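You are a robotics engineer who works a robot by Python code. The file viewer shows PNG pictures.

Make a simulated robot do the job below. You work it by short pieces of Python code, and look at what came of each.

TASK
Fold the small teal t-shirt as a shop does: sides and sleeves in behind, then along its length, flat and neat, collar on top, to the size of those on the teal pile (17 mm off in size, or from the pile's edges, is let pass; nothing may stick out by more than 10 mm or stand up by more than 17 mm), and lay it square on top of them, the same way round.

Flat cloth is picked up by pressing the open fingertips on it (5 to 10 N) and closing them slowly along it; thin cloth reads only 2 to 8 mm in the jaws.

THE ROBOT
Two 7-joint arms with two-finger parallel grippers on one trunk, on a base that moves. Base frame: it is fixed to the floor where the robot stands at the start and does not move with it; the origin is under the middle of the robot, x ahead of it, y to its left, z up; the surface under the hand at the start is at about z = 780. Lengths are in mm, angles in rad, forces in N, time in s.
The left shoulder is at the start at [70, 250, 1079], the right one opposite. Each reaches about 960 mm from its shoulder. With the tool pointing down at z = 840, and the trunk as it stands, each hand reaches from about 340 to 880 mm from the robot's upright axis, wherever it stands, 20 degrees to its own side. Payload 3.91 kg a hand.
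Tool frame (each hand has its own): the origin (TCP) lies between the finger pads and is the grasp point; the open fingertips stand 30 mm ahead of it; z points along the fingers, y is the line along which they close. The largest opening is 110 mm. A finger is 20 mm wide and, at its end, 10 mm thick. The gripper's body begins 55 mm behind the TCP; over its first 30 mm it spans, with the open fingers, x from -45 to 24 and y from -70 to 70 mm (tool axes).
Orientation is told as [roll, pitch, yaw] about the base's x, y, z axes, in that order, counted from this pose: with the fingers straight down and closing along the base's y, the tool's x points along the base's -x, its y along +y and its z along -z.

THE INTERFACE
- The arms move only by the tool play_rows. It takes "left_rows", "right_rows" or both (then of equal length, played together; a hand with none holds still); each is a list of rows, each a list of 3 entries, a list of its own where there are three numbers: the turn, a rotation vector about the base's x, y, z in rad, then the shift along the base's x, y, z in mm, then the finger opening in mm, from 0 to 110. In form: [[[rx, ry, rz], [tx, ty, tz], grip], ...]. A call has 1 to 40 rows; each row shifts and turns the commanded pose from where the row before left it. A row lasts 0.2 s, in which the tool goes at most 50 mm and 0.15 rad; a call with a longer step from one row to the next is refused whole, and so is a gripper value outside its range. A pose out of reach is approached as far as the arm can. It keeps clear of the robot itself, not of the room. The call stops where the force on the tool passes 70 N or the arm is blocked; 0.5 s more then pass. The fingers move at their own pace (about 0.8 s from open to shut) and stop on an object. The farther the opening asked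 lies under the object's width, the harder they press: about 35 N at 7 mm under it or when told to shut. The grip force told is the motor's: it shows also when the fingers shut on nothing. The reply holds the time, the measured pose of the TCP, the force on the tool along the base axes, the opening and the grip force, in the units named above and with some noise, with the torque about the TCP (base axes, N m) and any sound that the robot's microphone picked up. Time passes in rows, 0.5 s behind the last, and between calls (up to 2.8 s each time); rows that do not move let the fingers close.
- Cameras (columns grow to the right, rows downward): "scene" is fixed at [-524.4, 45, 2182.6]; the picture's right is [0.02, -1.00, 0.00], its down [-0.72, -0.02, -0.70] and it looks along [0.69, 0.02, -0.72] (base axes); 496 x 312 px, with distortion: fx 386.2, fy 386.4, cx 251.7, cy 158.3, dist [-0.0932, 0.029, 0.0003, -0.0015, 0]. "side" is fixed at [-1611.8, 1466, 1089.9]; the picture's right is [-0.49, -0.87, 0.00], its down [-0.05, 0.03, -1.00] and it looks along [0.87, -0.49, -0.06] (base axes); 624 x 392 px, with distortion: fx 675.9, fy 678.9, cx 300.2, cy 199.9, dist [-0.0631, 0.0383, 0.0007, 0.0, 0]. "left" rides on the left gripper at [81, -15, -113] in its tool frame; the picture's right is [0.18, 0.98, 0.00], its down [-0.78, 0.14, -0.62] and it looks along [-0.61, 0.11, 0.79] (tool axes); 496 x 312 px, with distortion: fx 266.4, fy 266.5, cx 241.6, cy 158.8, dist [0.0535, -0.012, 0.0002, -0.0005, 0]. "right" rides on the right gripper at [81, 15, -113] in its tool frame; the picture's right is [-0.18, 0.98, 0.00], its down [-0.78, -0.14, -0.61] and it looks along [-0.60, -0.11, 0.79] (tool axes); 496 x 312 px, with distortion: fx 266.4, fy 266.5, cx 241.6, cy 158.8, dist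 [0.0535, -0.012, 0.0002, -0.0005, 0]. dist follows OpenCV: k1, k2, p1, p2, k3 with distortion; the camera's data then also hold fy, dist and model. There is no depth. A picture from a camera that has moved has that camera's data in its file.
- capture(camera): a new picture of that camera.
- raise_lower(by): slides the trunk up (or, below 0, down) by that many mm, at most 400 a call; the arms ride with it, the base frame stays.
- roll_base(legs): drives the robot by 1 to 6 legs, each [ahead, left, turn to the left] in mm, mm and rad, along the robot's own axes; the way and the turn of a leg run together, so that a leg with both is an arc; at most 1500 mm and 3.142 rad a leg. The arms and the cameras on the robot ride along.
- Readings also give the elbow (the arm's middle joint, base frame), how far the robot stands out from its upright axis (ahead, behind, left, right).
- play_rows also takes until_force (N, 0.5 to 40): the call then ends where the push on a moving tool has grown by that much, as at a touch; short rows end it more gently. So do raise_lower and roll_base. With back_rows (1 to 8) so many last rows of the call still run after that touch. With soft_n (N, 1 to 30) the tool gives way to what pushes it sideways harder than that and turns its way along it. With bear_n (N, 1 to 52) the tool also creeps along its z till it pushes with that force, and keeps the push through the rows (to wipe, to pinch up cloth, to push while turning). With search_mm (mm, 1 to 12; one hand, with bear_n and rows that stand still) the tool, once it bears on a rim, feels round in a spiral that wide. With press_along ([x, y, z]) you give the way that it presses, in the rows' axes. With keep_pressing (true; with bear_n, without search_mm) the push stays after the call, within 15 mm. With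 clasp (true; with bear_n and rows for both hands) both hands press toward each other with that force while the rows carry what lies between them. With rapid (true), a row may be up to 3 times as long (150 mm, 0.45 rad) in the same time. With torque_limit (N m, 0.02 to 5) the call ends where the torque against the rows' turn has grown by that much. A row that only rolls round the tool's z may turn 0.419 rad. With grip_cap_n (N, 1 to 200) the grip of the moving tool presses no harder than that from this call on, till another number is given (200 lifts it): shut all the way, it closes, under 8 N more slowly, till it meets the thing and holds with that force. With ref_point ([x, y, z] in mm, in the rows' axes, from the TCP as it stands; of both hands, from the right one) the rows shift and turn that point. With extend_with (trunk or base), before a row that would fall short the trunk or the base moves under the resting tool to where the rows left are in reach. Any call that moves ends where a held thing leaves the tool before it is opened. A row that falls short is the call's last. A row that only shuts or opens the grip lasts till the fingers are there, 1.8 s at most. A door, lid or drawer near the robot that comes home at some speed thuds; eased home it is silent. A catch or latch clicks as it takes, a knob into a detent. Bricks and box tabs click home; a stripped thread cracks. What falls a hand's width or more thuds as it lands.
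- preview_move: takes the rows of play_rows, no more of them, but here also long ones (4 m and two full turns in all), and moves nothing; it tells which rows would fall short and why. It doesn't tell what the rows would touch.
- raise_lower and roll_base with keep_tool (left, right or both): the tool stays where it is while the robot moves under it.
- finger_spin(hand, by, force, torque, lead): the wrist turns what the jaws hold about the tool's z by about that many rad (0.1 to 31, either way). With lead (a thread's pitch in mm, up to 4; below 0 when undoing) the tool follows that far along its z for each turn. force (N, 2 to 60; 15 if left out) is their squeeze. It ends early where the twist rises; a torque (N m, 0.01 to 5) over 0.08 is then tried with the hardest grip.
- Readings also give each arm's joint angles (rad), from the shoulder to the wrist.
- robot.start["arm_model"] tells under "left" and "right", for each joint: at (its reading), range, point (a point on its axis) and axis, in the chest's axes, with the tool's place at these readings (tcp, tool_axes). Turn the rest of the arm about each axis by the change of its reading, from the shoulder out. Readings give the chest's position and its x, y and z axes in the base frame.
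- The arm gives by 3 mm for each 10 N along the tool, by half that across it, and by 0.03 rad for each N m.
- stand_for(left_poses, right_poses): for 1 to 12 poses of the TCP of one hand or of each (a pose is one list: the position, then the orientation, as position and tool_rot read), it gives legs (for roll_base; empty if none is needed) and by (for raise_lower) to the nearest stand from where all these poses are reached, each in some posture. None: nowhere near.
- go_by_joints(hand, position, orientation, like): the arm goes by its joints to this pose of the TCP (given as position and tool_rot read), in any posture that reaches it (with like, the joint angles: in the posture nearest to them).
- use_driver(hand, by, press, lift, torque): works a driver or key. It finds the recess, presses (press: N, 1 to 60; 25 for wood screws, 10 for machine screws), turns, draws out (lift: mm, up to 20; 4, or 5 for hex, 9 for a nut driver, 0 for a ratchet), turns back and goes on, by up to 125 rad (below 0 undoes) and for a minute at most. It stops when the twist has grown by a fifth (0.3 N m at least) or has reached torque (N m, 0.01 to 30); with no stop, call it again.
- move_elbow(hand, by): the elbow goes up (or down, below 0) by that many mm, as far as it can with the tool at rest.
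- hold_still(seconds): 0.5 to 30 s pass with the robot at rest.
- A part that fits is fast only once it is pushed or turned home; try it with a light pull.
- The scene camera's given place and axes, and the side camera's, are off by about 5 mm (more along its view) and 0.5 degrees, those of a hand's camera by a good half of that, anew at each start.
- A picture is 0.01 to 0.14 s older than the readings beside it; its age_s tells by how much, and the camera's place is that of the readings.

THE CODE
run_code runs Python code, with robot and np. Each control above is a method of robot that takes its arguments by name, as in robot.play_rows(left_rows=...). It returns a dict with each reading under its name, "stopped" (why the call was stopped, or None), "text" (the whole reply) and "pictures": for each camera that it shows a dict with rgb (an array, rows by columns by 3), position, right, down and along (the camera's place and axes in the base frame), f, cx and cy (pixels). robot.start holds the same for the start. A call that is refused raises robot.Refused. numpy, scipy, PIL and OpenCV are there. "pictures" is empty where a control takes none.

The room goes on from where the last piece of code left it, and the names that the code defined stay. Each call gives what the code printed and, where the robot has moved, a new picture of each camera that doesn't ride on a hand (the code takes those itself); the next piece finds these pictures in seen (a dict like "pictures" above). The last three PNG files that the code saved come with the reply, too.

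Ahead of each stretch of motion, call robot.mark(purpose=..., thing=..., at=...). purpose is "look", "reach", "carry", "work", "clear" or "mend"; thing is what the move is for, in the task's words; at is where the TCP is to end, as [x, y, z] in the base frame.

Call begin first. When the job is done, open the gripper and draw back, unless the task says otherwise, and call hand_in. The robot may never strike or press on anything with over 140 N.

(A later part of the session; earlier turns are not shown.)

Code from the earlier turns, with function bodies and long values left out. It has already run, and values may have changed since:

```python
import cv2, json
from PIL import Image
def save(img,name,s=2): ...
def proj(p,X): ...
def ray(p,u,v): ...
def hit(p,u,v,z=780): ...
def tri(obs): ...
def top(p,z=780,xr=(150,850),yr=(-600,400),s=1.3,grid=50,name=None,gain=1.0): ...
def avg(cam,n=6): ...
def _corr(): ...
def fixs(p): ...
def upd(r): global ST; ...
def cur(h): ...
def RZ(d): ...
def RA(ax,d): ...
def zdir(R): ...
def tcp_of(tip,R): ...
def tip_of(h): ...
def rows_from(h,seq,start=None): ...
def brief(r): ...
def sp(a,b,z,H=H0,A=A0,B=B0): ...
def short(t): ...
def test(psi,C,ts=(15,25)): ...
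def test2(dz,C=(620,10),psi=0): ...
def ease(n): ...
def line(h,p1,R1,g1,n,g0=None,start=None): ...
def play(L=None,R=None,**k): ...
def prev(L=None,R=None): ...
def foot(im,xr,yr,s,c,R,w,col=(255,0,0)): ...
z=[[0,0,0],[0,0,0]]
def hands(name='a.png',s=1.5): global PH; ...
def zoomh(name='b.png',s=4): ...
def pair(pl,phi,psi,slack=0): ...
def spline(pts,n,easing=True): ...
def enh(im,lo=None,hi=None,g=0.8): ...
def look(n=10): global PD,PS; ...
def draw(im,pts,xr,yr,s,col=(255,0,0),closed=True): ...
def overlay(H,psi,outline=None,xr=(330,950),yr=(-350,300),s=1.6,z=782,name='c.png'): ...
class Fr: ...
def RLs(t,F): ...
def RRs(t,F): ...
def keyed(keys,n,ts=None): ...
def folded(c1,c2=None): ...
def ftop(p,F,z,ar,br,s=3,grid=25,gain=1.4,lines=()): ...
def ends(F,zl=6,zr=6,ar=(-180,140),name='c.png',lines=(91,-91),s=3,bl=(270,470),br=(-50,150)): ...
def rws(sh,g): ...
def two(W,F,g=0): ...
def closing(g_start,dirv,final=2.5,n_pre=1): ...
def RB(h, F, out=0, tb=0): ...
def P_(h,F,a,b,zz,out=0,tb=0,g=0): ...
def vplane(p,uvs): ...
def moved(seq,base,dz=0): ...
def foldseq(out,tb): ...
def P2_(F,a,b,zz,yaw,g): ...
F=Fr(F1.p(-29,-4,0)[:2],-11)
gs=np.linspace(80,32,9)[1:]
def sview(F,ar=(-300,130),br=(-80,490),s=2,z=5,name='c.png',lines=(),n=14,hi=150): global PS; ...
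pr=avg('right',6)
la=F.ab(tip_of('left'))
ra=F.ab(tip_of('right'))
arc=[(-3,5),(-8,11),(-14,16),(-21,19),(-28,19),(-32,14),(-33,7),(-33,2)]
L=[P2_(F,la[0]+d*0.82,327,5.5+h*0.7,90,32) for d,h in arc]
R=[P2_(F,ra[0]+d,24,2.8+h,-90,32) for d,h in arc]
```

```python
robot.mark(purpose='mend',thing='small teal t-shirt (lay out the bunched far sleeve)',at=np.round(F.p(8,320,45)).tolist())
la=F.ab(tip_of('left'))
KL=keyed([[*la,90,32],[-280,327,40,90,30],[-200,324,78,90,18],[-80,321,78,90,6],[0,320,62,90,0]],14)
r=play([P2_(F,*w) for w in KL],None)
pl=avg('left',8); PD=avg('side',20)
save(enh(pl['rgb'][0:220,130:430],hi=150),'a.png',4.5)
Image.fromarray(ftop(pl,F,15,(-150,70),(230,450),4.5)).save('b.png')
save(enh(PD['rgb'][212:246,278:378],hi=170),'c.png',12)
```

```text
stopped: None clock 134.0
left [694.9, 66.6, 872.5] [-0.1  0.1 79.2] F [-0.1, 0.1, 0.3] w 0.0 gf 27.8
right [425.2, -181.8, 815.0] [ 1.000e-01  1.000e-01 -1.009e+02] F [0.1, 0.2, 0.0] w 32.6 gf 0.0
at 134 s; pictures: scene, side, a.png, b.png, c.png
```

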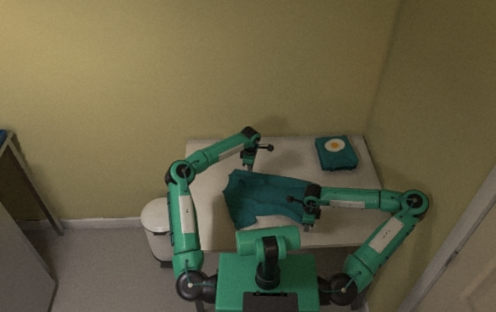

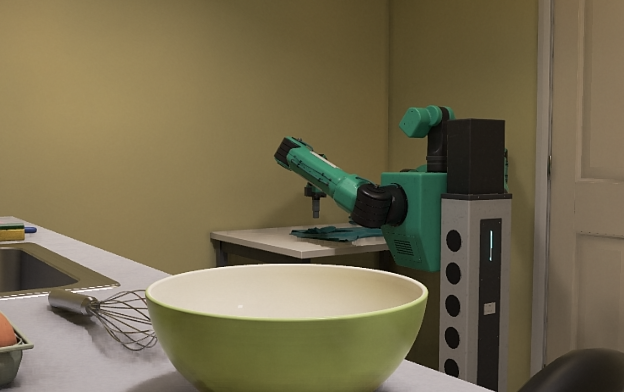

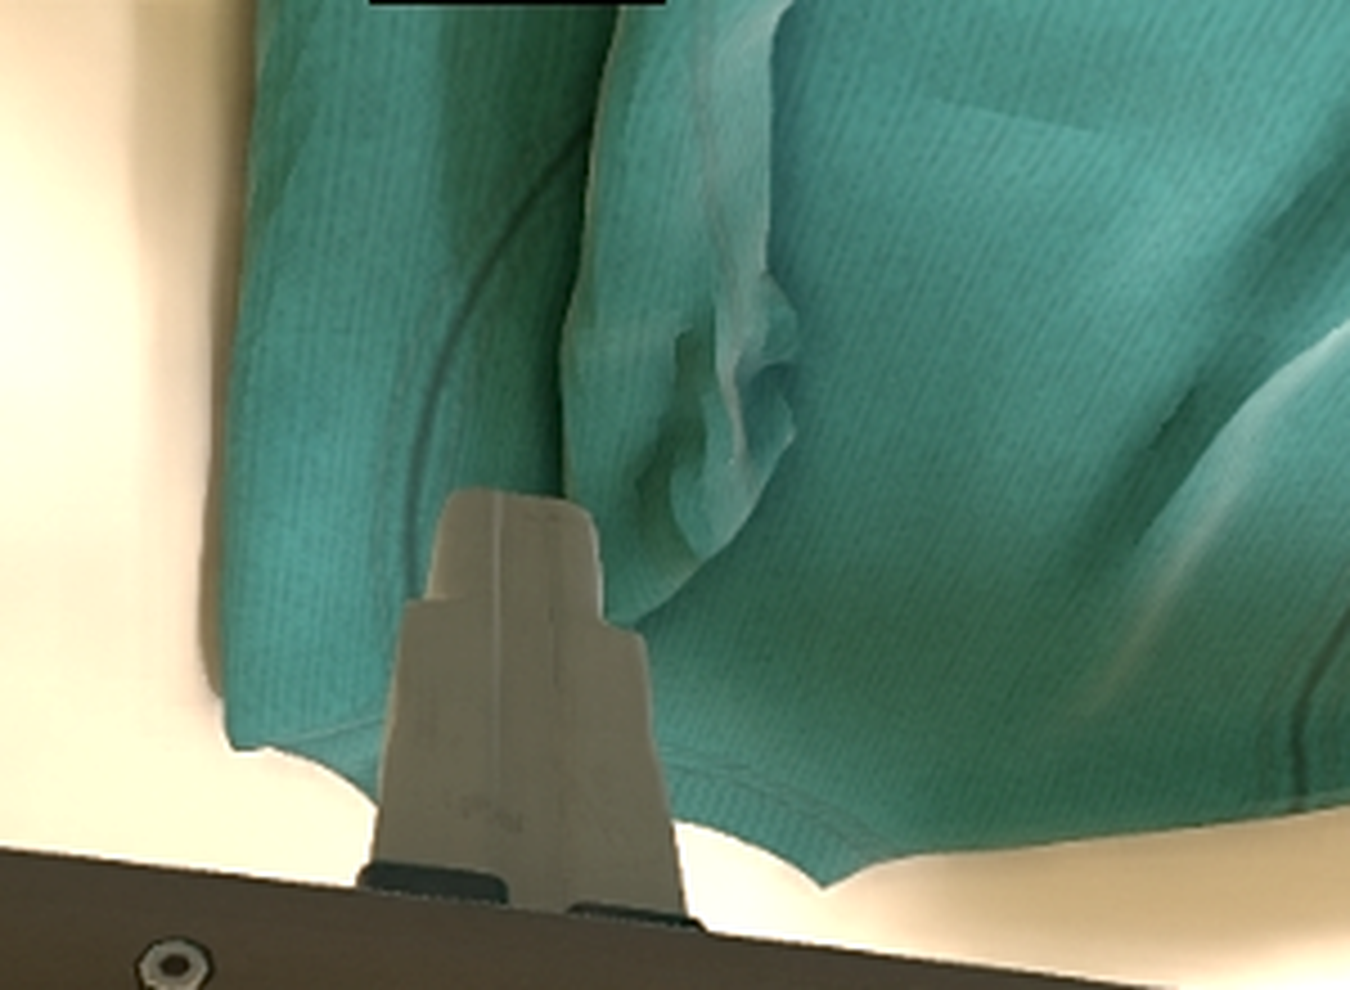

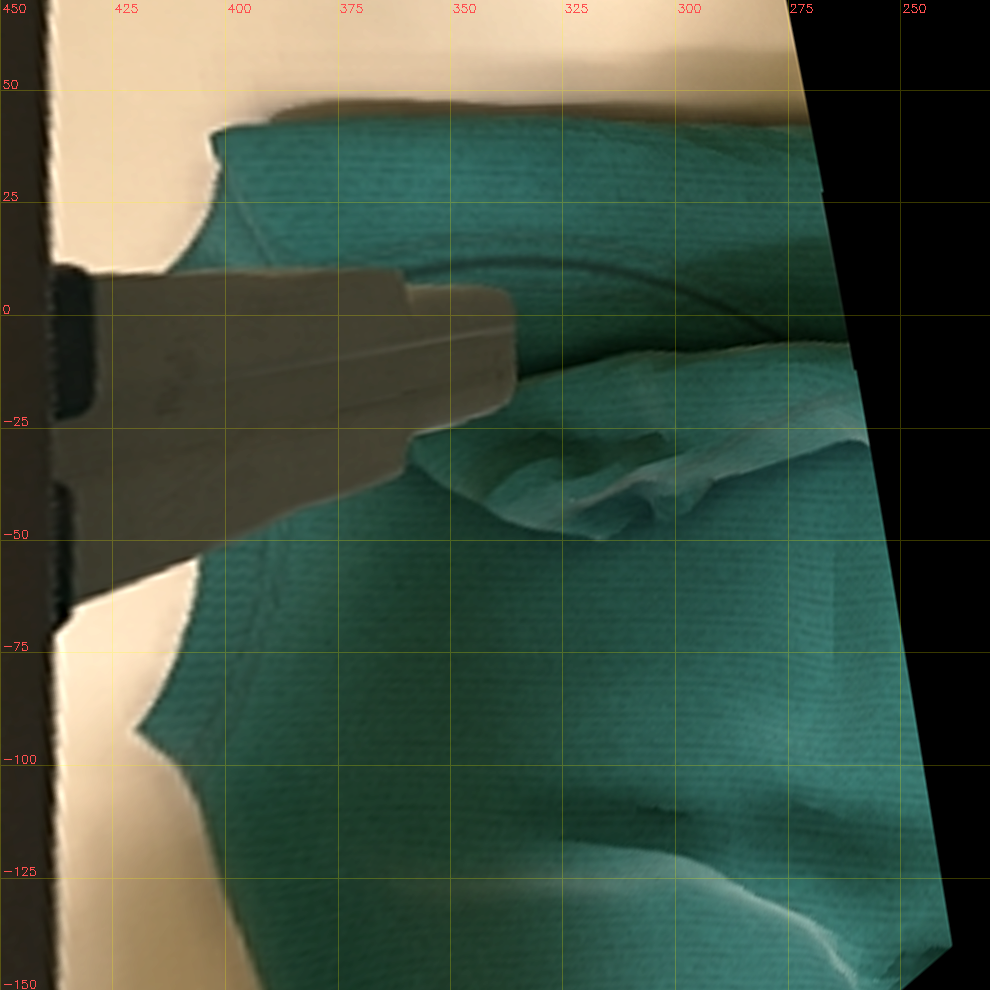

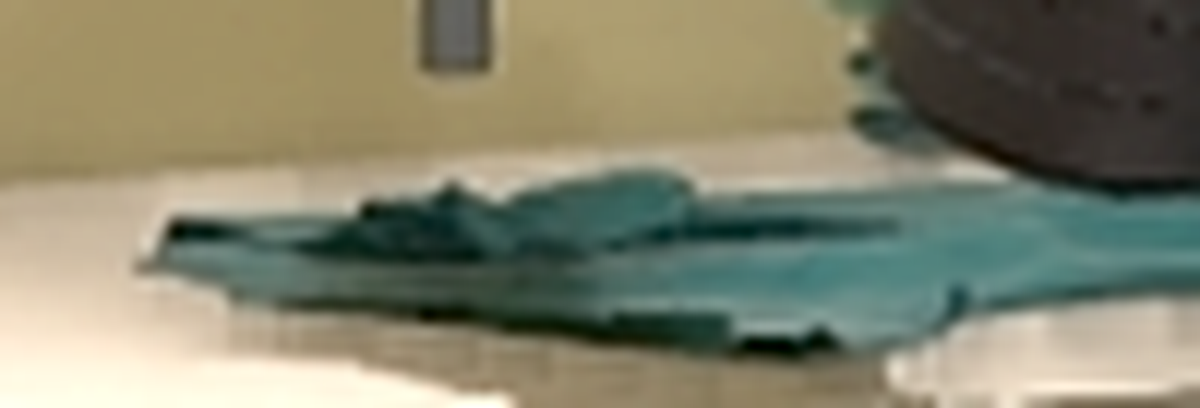

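```python
la=F.ab(tip_of('left'))
KL=keyed([[*la,90,0],[8,314,34,90,0],[7,311,15,90,0],[-10,311,13,90,0],[-28,312,12,90,0],[-42,313,12,90,0],[-45,313,28,90,0],[-62,316,62,90,10]],14)
r=play([P2_(F,*w) for w in KL],None)
pl=avg('left',8); PD=avg('side',20)
save(enh(pl['rgb'][0:220,50:400],hi=150),'a.png',4)
Image.fromarray(ftop(pl,F,8,(-200,70),(230,450),3.6)).save('b.png')
save(enh(PD['rgb'][212:246,278:378],hi=170),'c.png',12)
```

```text
stopped: None clock 137.3
left [634.0, 75.6, 872.3] [ 0.1  0.1 79. ] F [-0.2, 0.0, 0.3] w 10.0 gf 0.0
right [425.4, -181.8, 814.9] [ 0.000e+00  1.000e-01 -1.009e+02] F [0.1, 0.4, 0.1] w 32.6 gf 0.0
at 141 s; pictures: scene, side, a.png, b.png, c.png
```

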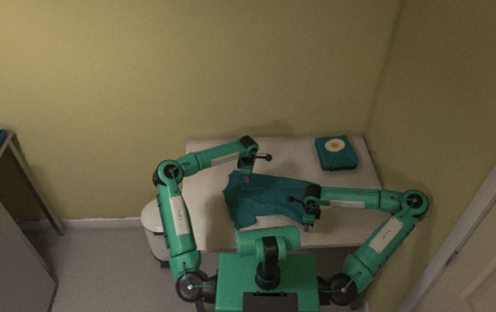

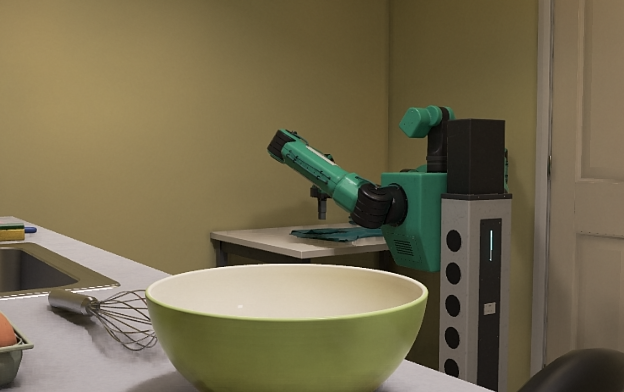

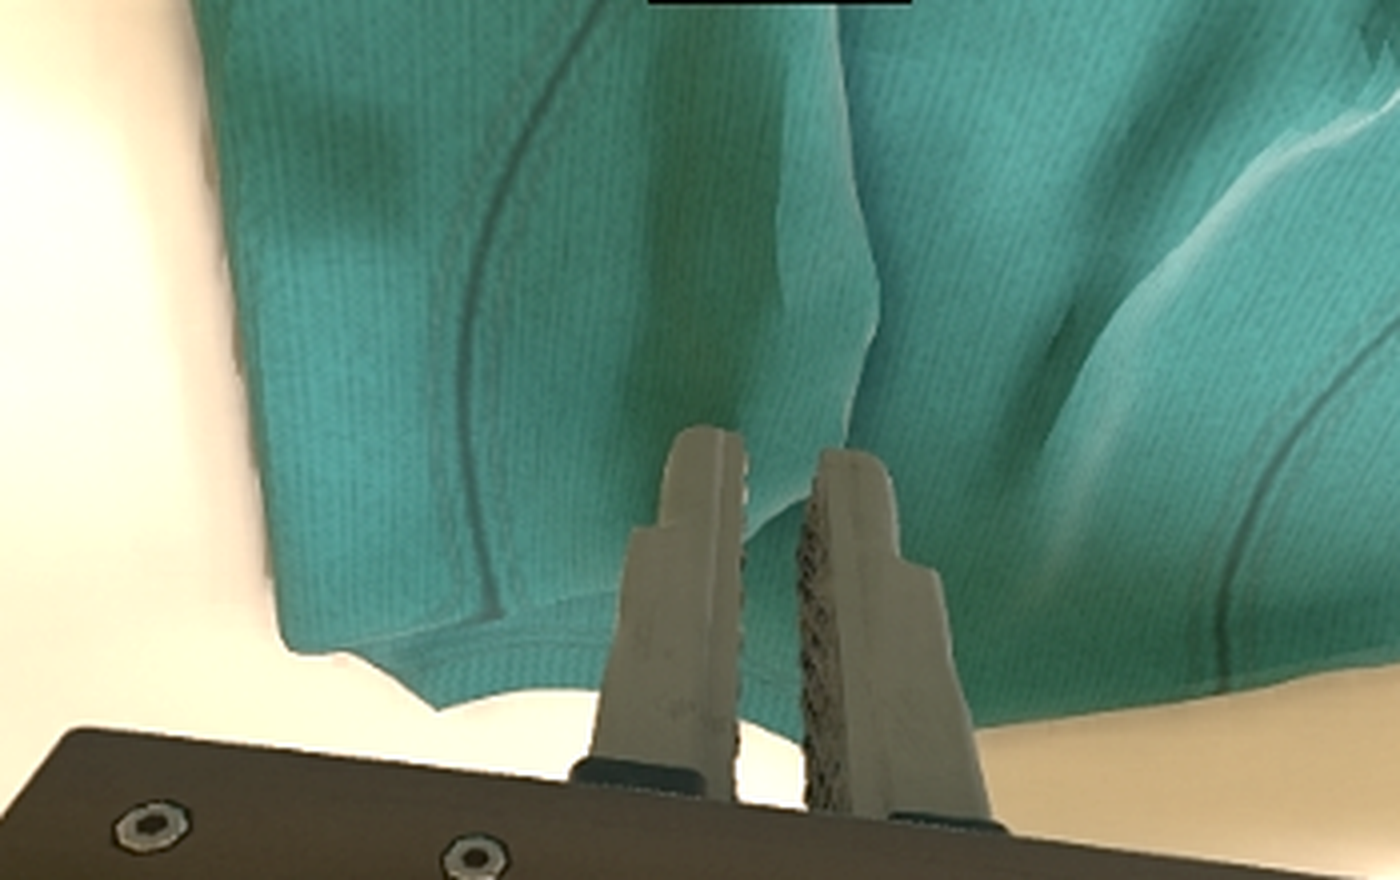

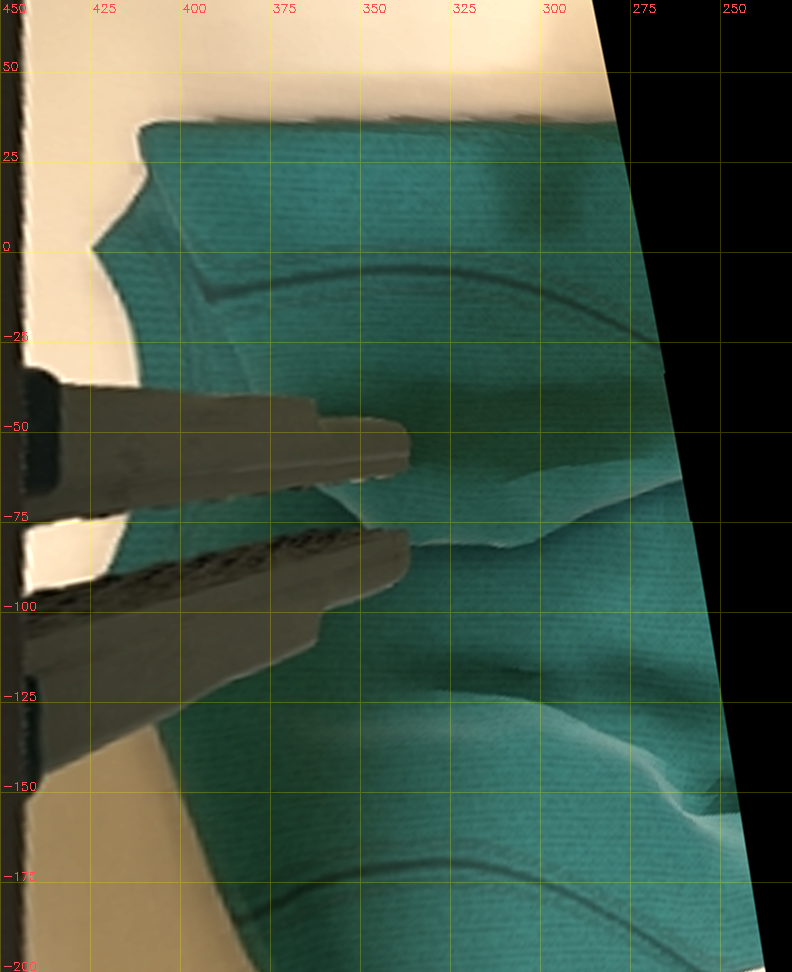

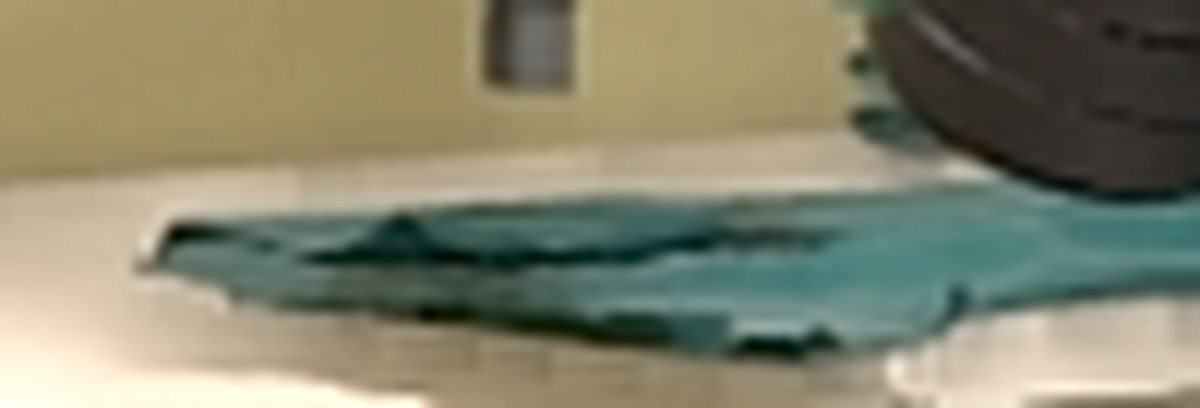

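```python
robot.mark(purpose='reach',thing='small teal t-shirt (near sleeve and hem corner)',at=np.round(F.p(-264,331,32)).tolist())
la=F.ab(tip_of('left')); ra=F.ab(tip_of('right'))
KL=keyed([[*la,90,10],[-150,322,70,101,26],[-235,328,56,114,40],[-263,330,26,121,40]],12)
KR=keyed([[*ra,-90,32],[-217,25,12,-90,34],[-210,29,19,-90,42],[-204,32,16,-90,44]],12)
r=play([P2_(F,*w) for w in KL],[P2_(F,*w) for w in KR])
hands()
def ffoot(im,F,ar,br,s,h,w):
    t=tip_of(h); S=cur(h)[1]
    for sg in (-1,1):
        pts=[]
        for x,y in [(-10,w/2),(10,w/2),(10,w/2+10),(-10,w/2+10)]:
            q=F.ab(t+S.apply([x,sg*y,0])); pts.append([(br[1]-q[1])*s,(ar[1]-q[0])*s])
        cv2.polylines(im,[np.int32(pts)],True,(255,0,0),1)
    return im
a=ffoot(ftop(PH['left'],F,3,(-320,-140),(260,420),4),F,(-320,-140),(260,420),4,'left',40)
b=ffoot(ftop(PH['right'],F,6,(-280,-100),(-30,130),4),F,(-280,-100),(-30,130),4,'right',44)
Image.fromarray(np.hstack([a,b])).save('b.png')
```

```text
stopped: None clock 143.6
left [439.0, 127.6, 835.8] [-1.0e-01 -3.0e-01  1.1e+02] F [0.0, 0.0, -0.2] w 38.9 gf 0.1
right [440.6, -175.9, 825.3] [  -0.2   -0.3 -101.4] F [0.0, 0.1, 0.3] w 43.7 gf 0.2
at 144 s; pictures: scene, side, a.png, b.png
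```

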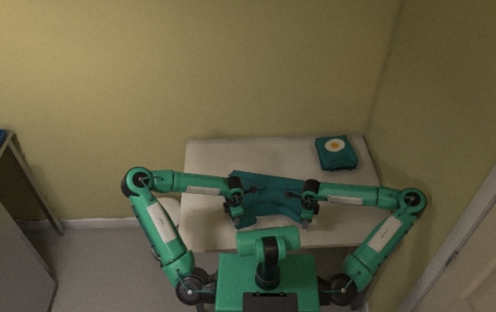

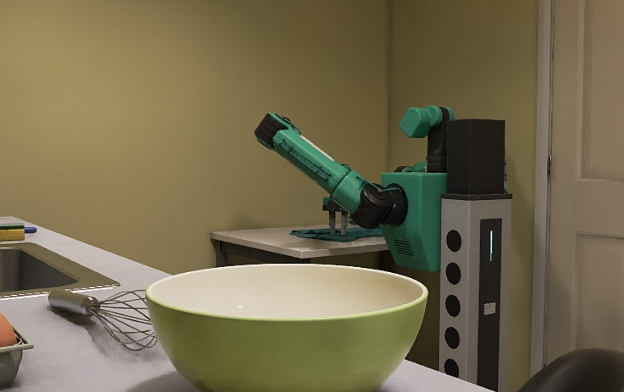

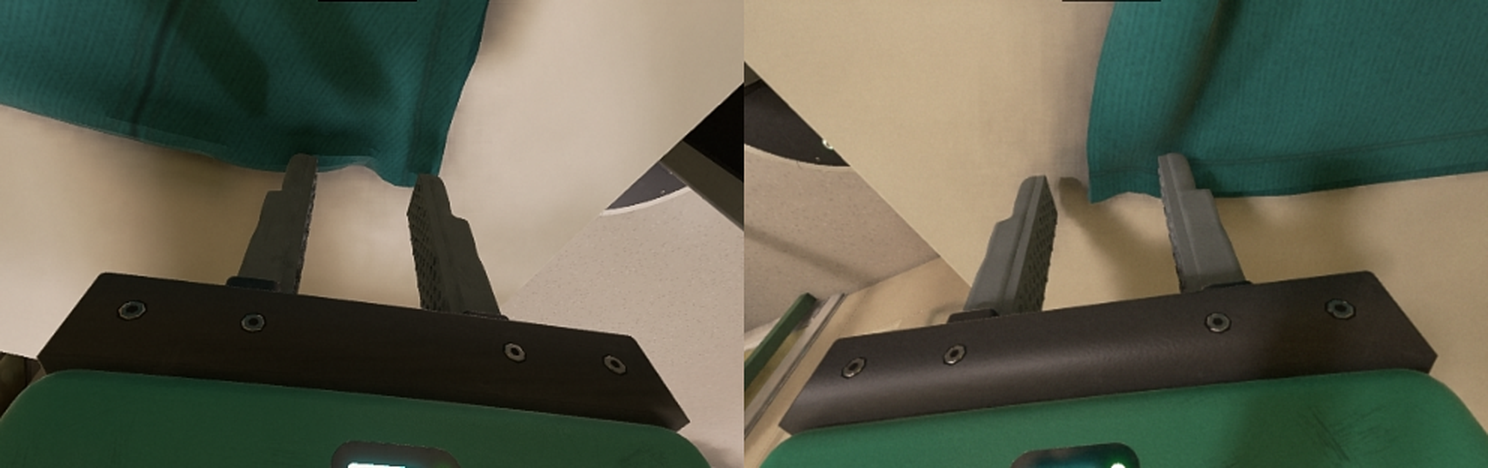

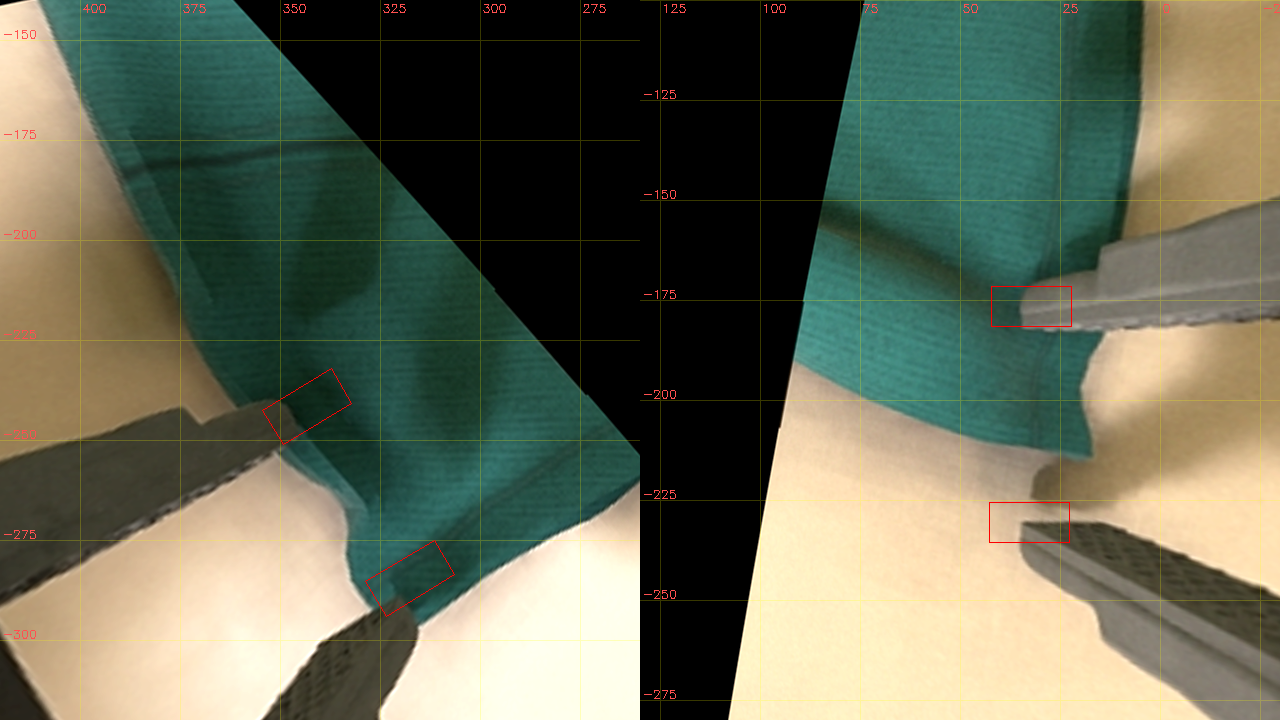

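```python
r=play([P2_(F,-264,331.5,zz,121,40) for zz in (16,9,6)],[P2_(F,-204,33,zz,-90,44) for zz in (10,6,3.5)])
r=upd(robot.play_rows(left_rows=[z+[40]]*4,right_rows=[z+[44]]*4,bear_n=7)); brief(r)
u=0.857*F.A+0.515*F.B
gl=[40,36,32,28,24,20,16,12]; gr=list(np.linspace(44,12,8))
Lr=[rws(u*(1.5 if i else 0),g) for i,g in enumerate(gl)]+[rws(u*1.6,0),rws(u*1.6,0),rws([0,0,0],0)]
Rr=[rws(F.A*(2.1 if i else 0),float(g)) for i,g in enumerate(gr)]+[rws(F.A*2,0),rws(F.A*2,0),rws([0,0,0],0)]
r=upd(robot.play_rows(left_rows=Lr,right_rows=Rr,bear_n=7)); brief(r)
print(F.ab(tip_of('left')),F.ab(tip_of('right')))
hands(); zoomh()
```

```text
stopped: None clock 144.4
left [438.2, 129.8, 816.2] [2.0e-01 1.0e-01 1.1e+02] F [0.1, -0.3, -0.3] w 38.9 gf 0.1
right [439.8, -176.0, 814.2] [   0.3   -0.2 -100.9] F [0.0, 0.1, 0.2] w 43.7 gf 0.0
stopped: None clock 145.5
left [437.8, 129.4, 811.1] [1.0e-01 2.0e-01 1.1e+02] F [0.7, 1.1, 8.7] w 38.9 gf 0.0
right [439.6, -175.2, 808.9] [ 6.000e-01 -1.000e-01 -1.009e+02] F [-0.4, -0.1, 7.7] w 43.7 gf 0.1
stopped: None clock 148.1
left [449.9, 133.3, 811.1] [  0.2   0.3 110. ] F [-3.4, -0.7, 7.0] w 3.3 gf 10.1
right [457.6, -178.8, 809.1] [   0.4    0.2 -100.8] F [-3.0, 0.4, 6.8] w 3.3 gf 10.9
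[-253.5  337.7    1.1] [-186.1   33.    -0.9]
at 149 s; pictures: scene, side, a.png, b.png
```

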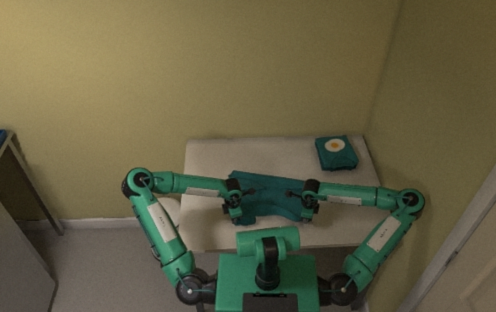

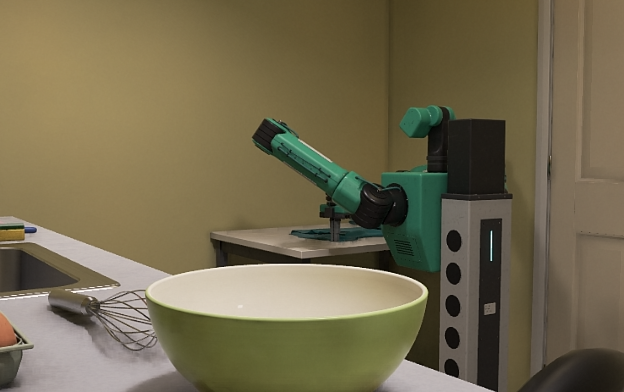

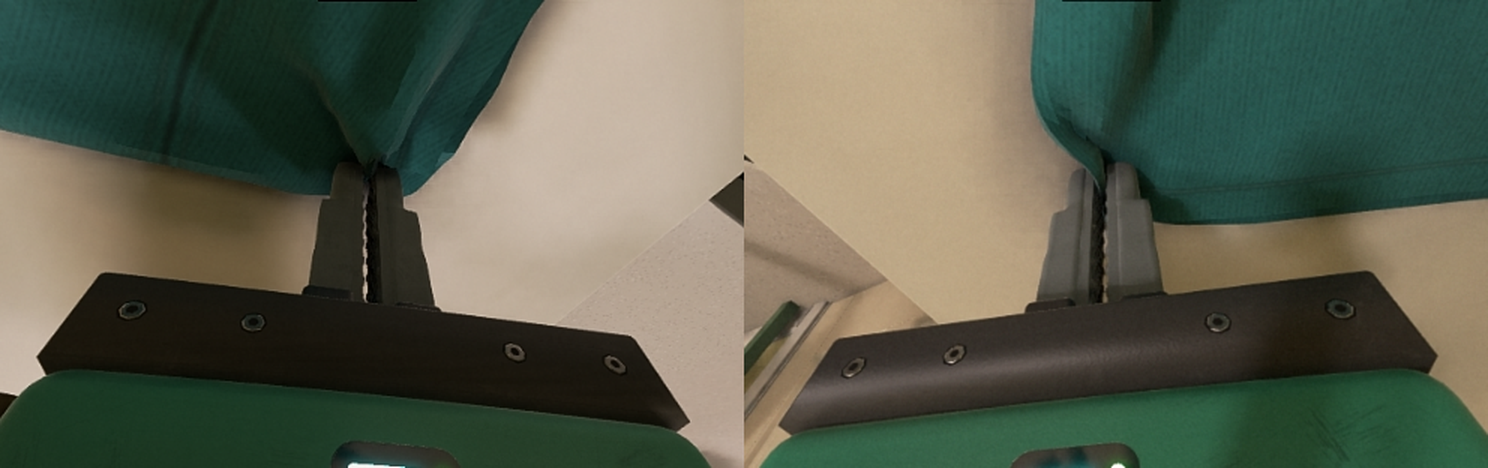

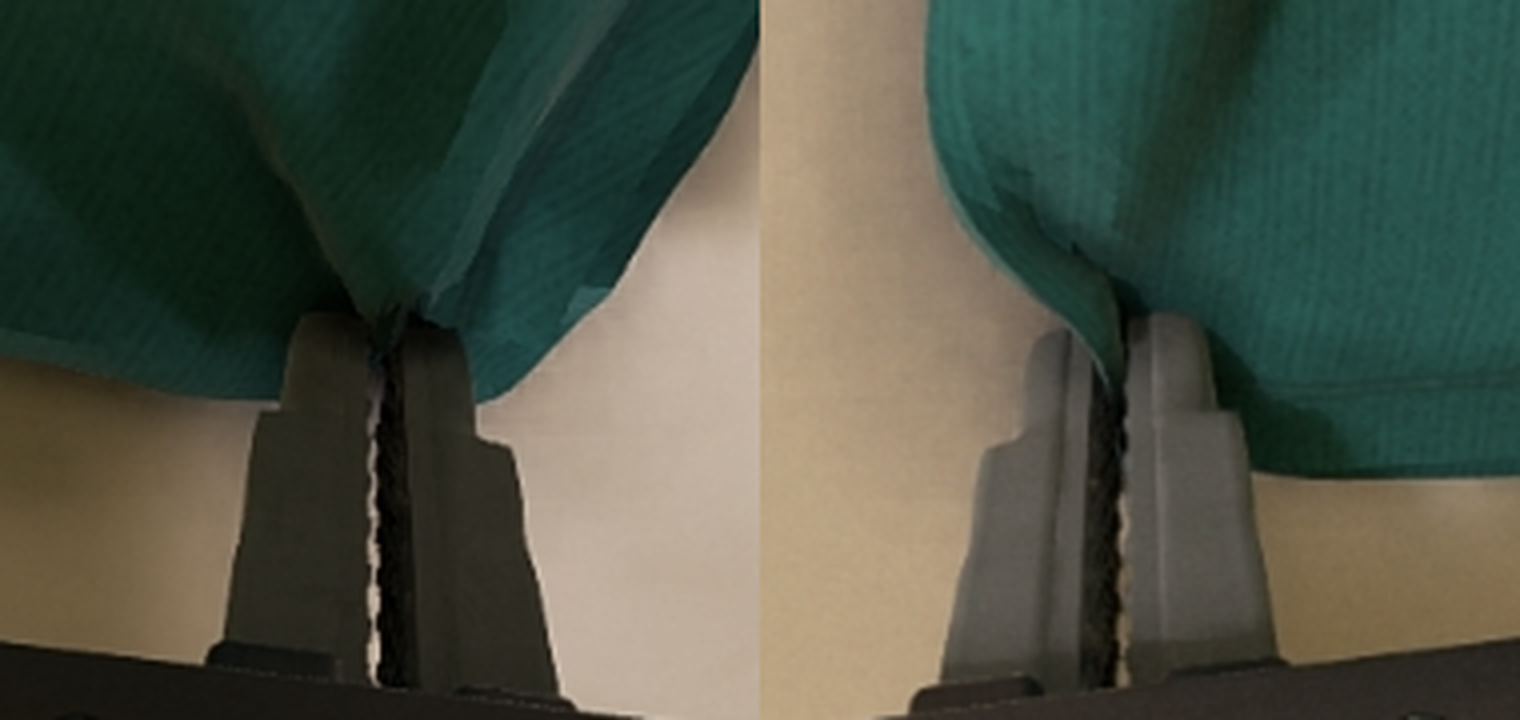

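```python
robot.mark(purpose='work',thing='small teal t-shirt (fold the near side and sleeve in behind)',at=np.round(F.p(-32,343,50)).tolist())
la=F.ab(tip_of('left')); ra=F.ab(tip_of('right'))
KL=keyed([[*la,121,0],[-246,341,22,118,0],[-216,343,54,108,0],[-180,343,80,99,0]],9)
KR=keyed([[*ra,-90,0],[-186,23,12,-90,0],[-176,19,25,-90,0],[-162,18,34,-90,0]],9)
r=play([P2_(F,*w) for w in KL],[P2_(F,*w) for w in KR])
hands(); look()
```

```text
stopped: None clock 151.6
left [524.0, 125.1, 888.1] [ 0.  -0.1 87.9] F [-0.1, 0.1, -0.1] w 3.0 gf 9.4
right [479.3, -198.4, 841.5] [-1.000e-01  2.000e-01 -1.008e+02] F [0.0, 0.2, 0.1] w 3.3 gf 10.8
at 152 s; pictures: scene, side, a.png, b.png
```

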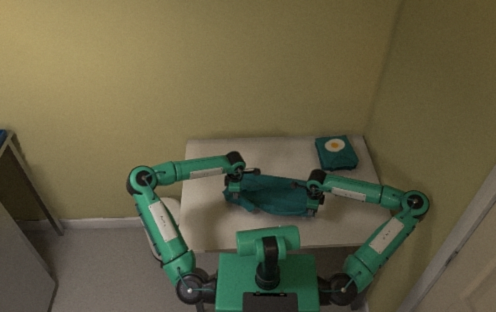

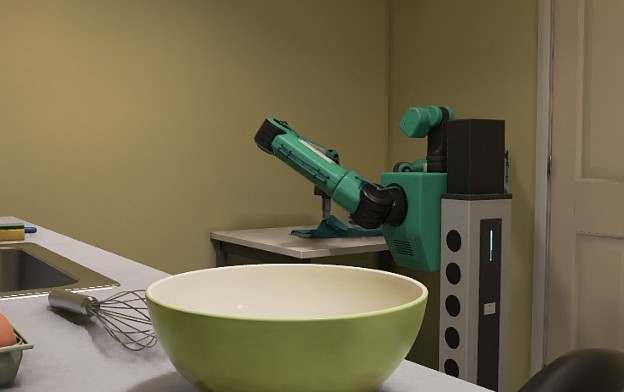

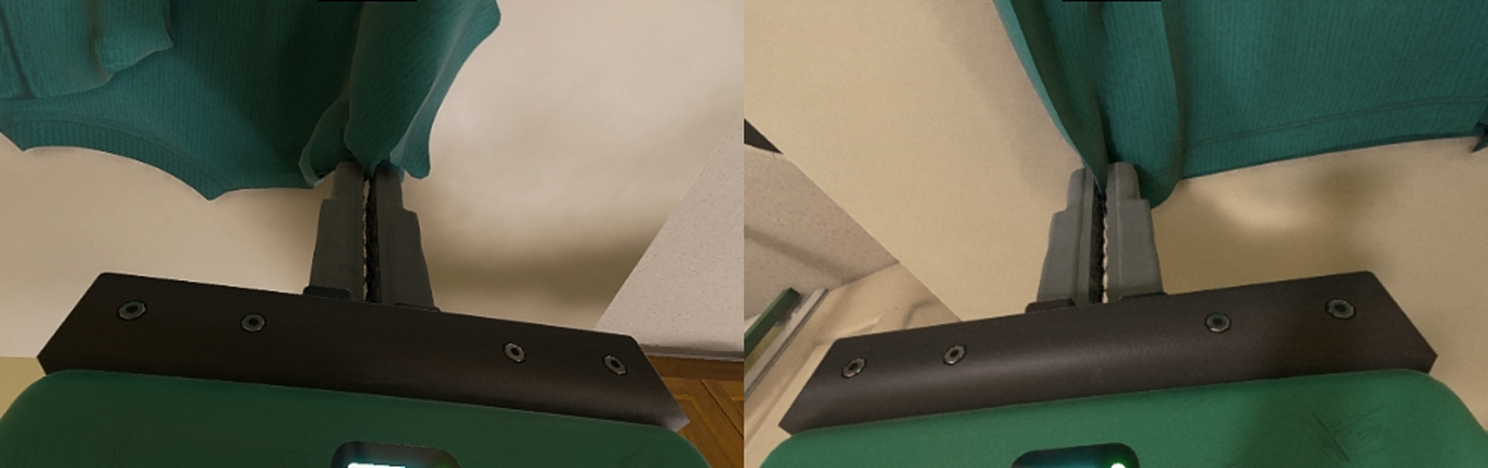

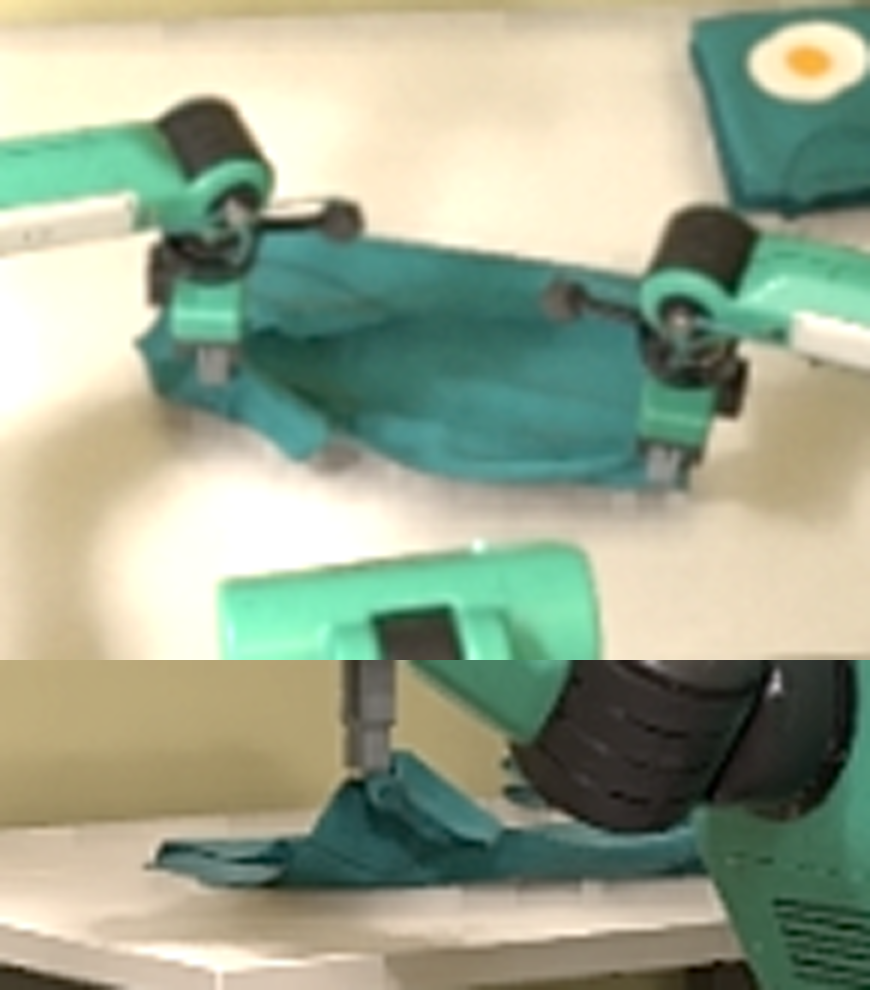

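```python
la=F.ab(tip_of('left')); ra=F.ab(tip_of('right'))
KL=keyed([[*la,99,0],[-166,351,94,95,0],[-146,356,101,90,0]],5)
KR=keyed([[*ra,-90,0],[-159,15,41,-90,0],[-148,13,46,-90,0]],5)
r=play([P2_(F,*w) for w in KL],[P2_(F,*w) for w in KR])
hands(); look()
```

```text
stopped: None clock 153.5
left [558.5, 130.3, 910.3] [ 0.  -0.1 79.1] F [-0.2, -0.4, -0.4] w 3.0 gf 8.8
right [491.9, -206.1, 855.2] [-1.000e-01 -3.000e-01 -1.013e+02] F [0.0, 0.5, 0.2] w 3.3 gf 10.5
at 154 s; pictures: scene, side, a.png, b.png
```

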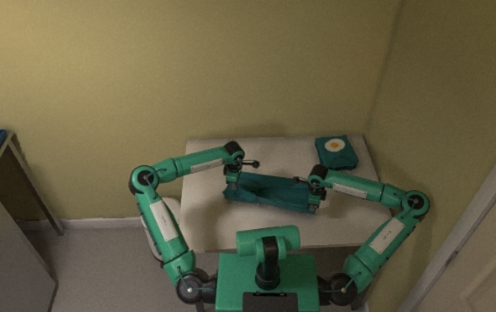

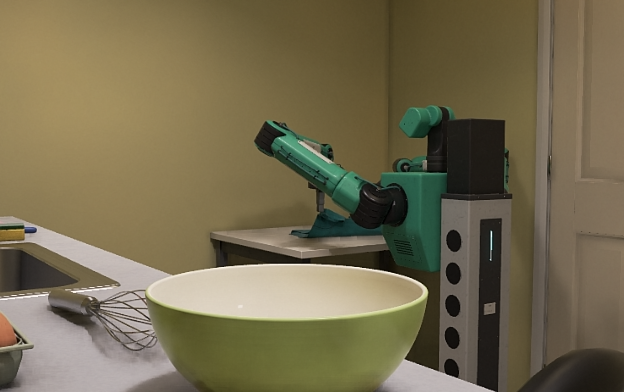

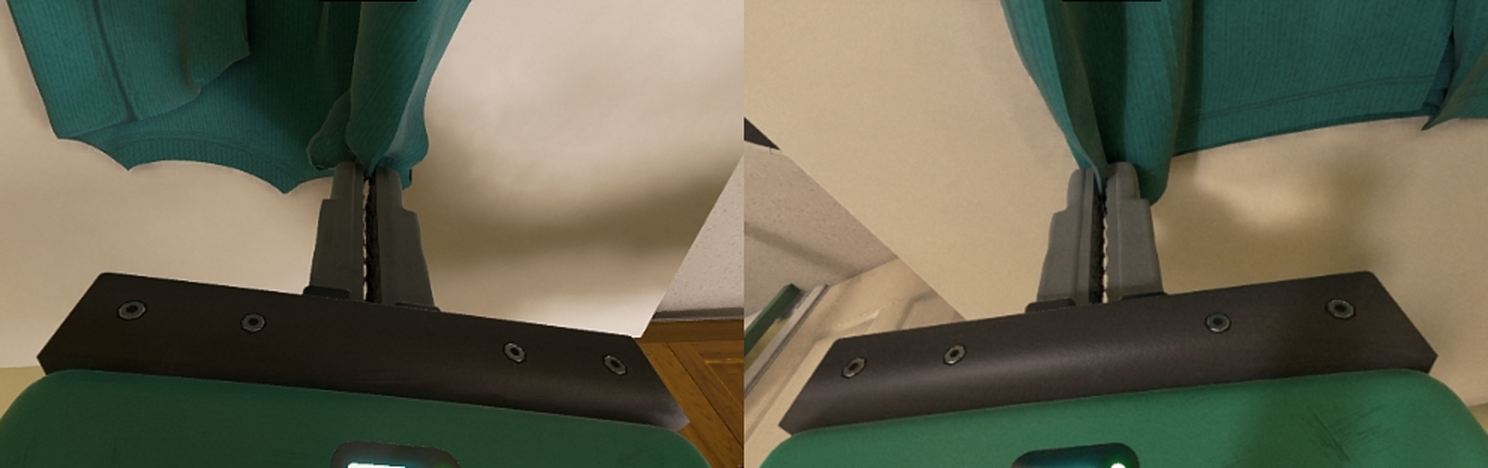

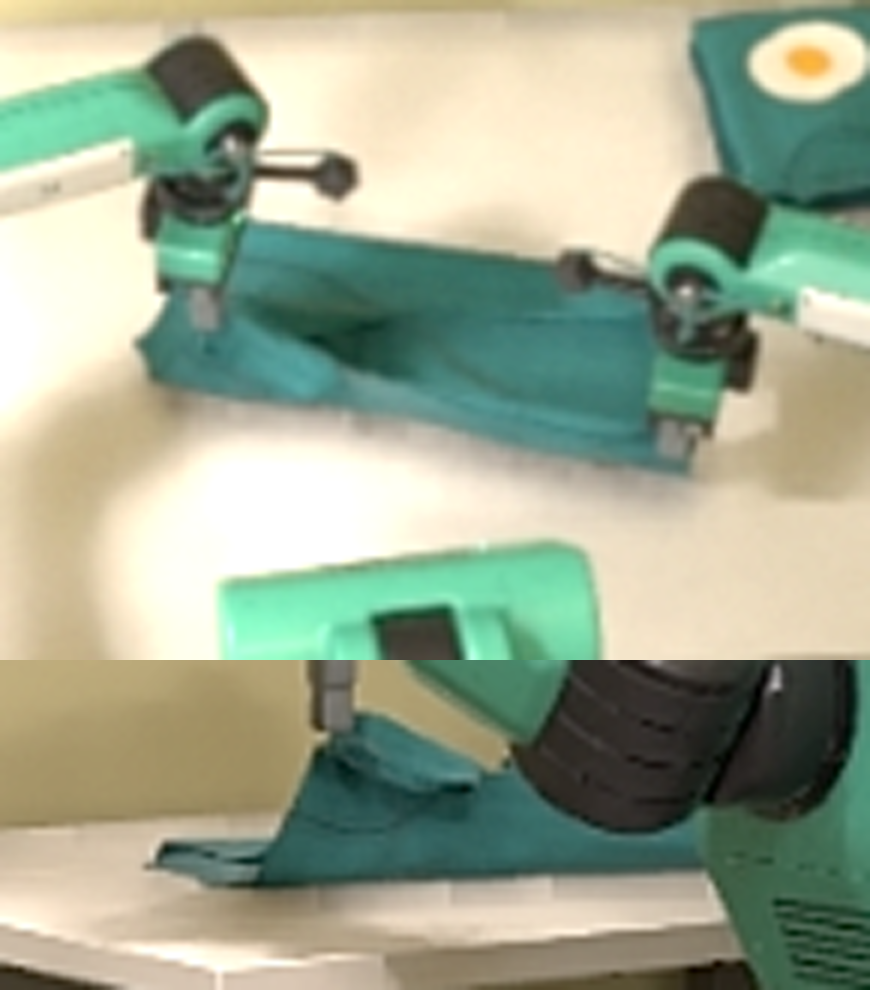

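```python
la=F.ab(tip_of('left')); ra=F.ab(tip_of('right'))
KL=keyed([[*la,90,0],[-104,355,78,79,0],[-72,352,54,69,0],[-52,349,38,63,0]],9)
KR=keyed([[*ra,-90,0],[-126,13,39,-90,0],[-111,14,29,-90,0],[-104,15,21,-90,0]],9)
r=play([P2_(F,*w) for w in KL],[P2_(F,*w) for w in KR])
hands(); look(); ends(F,ar=(-200,80),bl=(250,470),br=(-50,150),lines=(38,-141))
```

```text
stopped: None clock 155.9
left [650.2, 105.8, 847.8] [-0.3  0.1 52.2] F [-0.1, -0.5, 0.0] w 3.0 gf 8.9
right [534.9, -212.5, 831.5] [ 3.000e-01 -1.000e-01 -1.007e+02] F [-0.1, 0.3, 0.4] w 3.3 gf 9.6
at 156 s; pictures: scene, side, a.png, b.png, c.png
```

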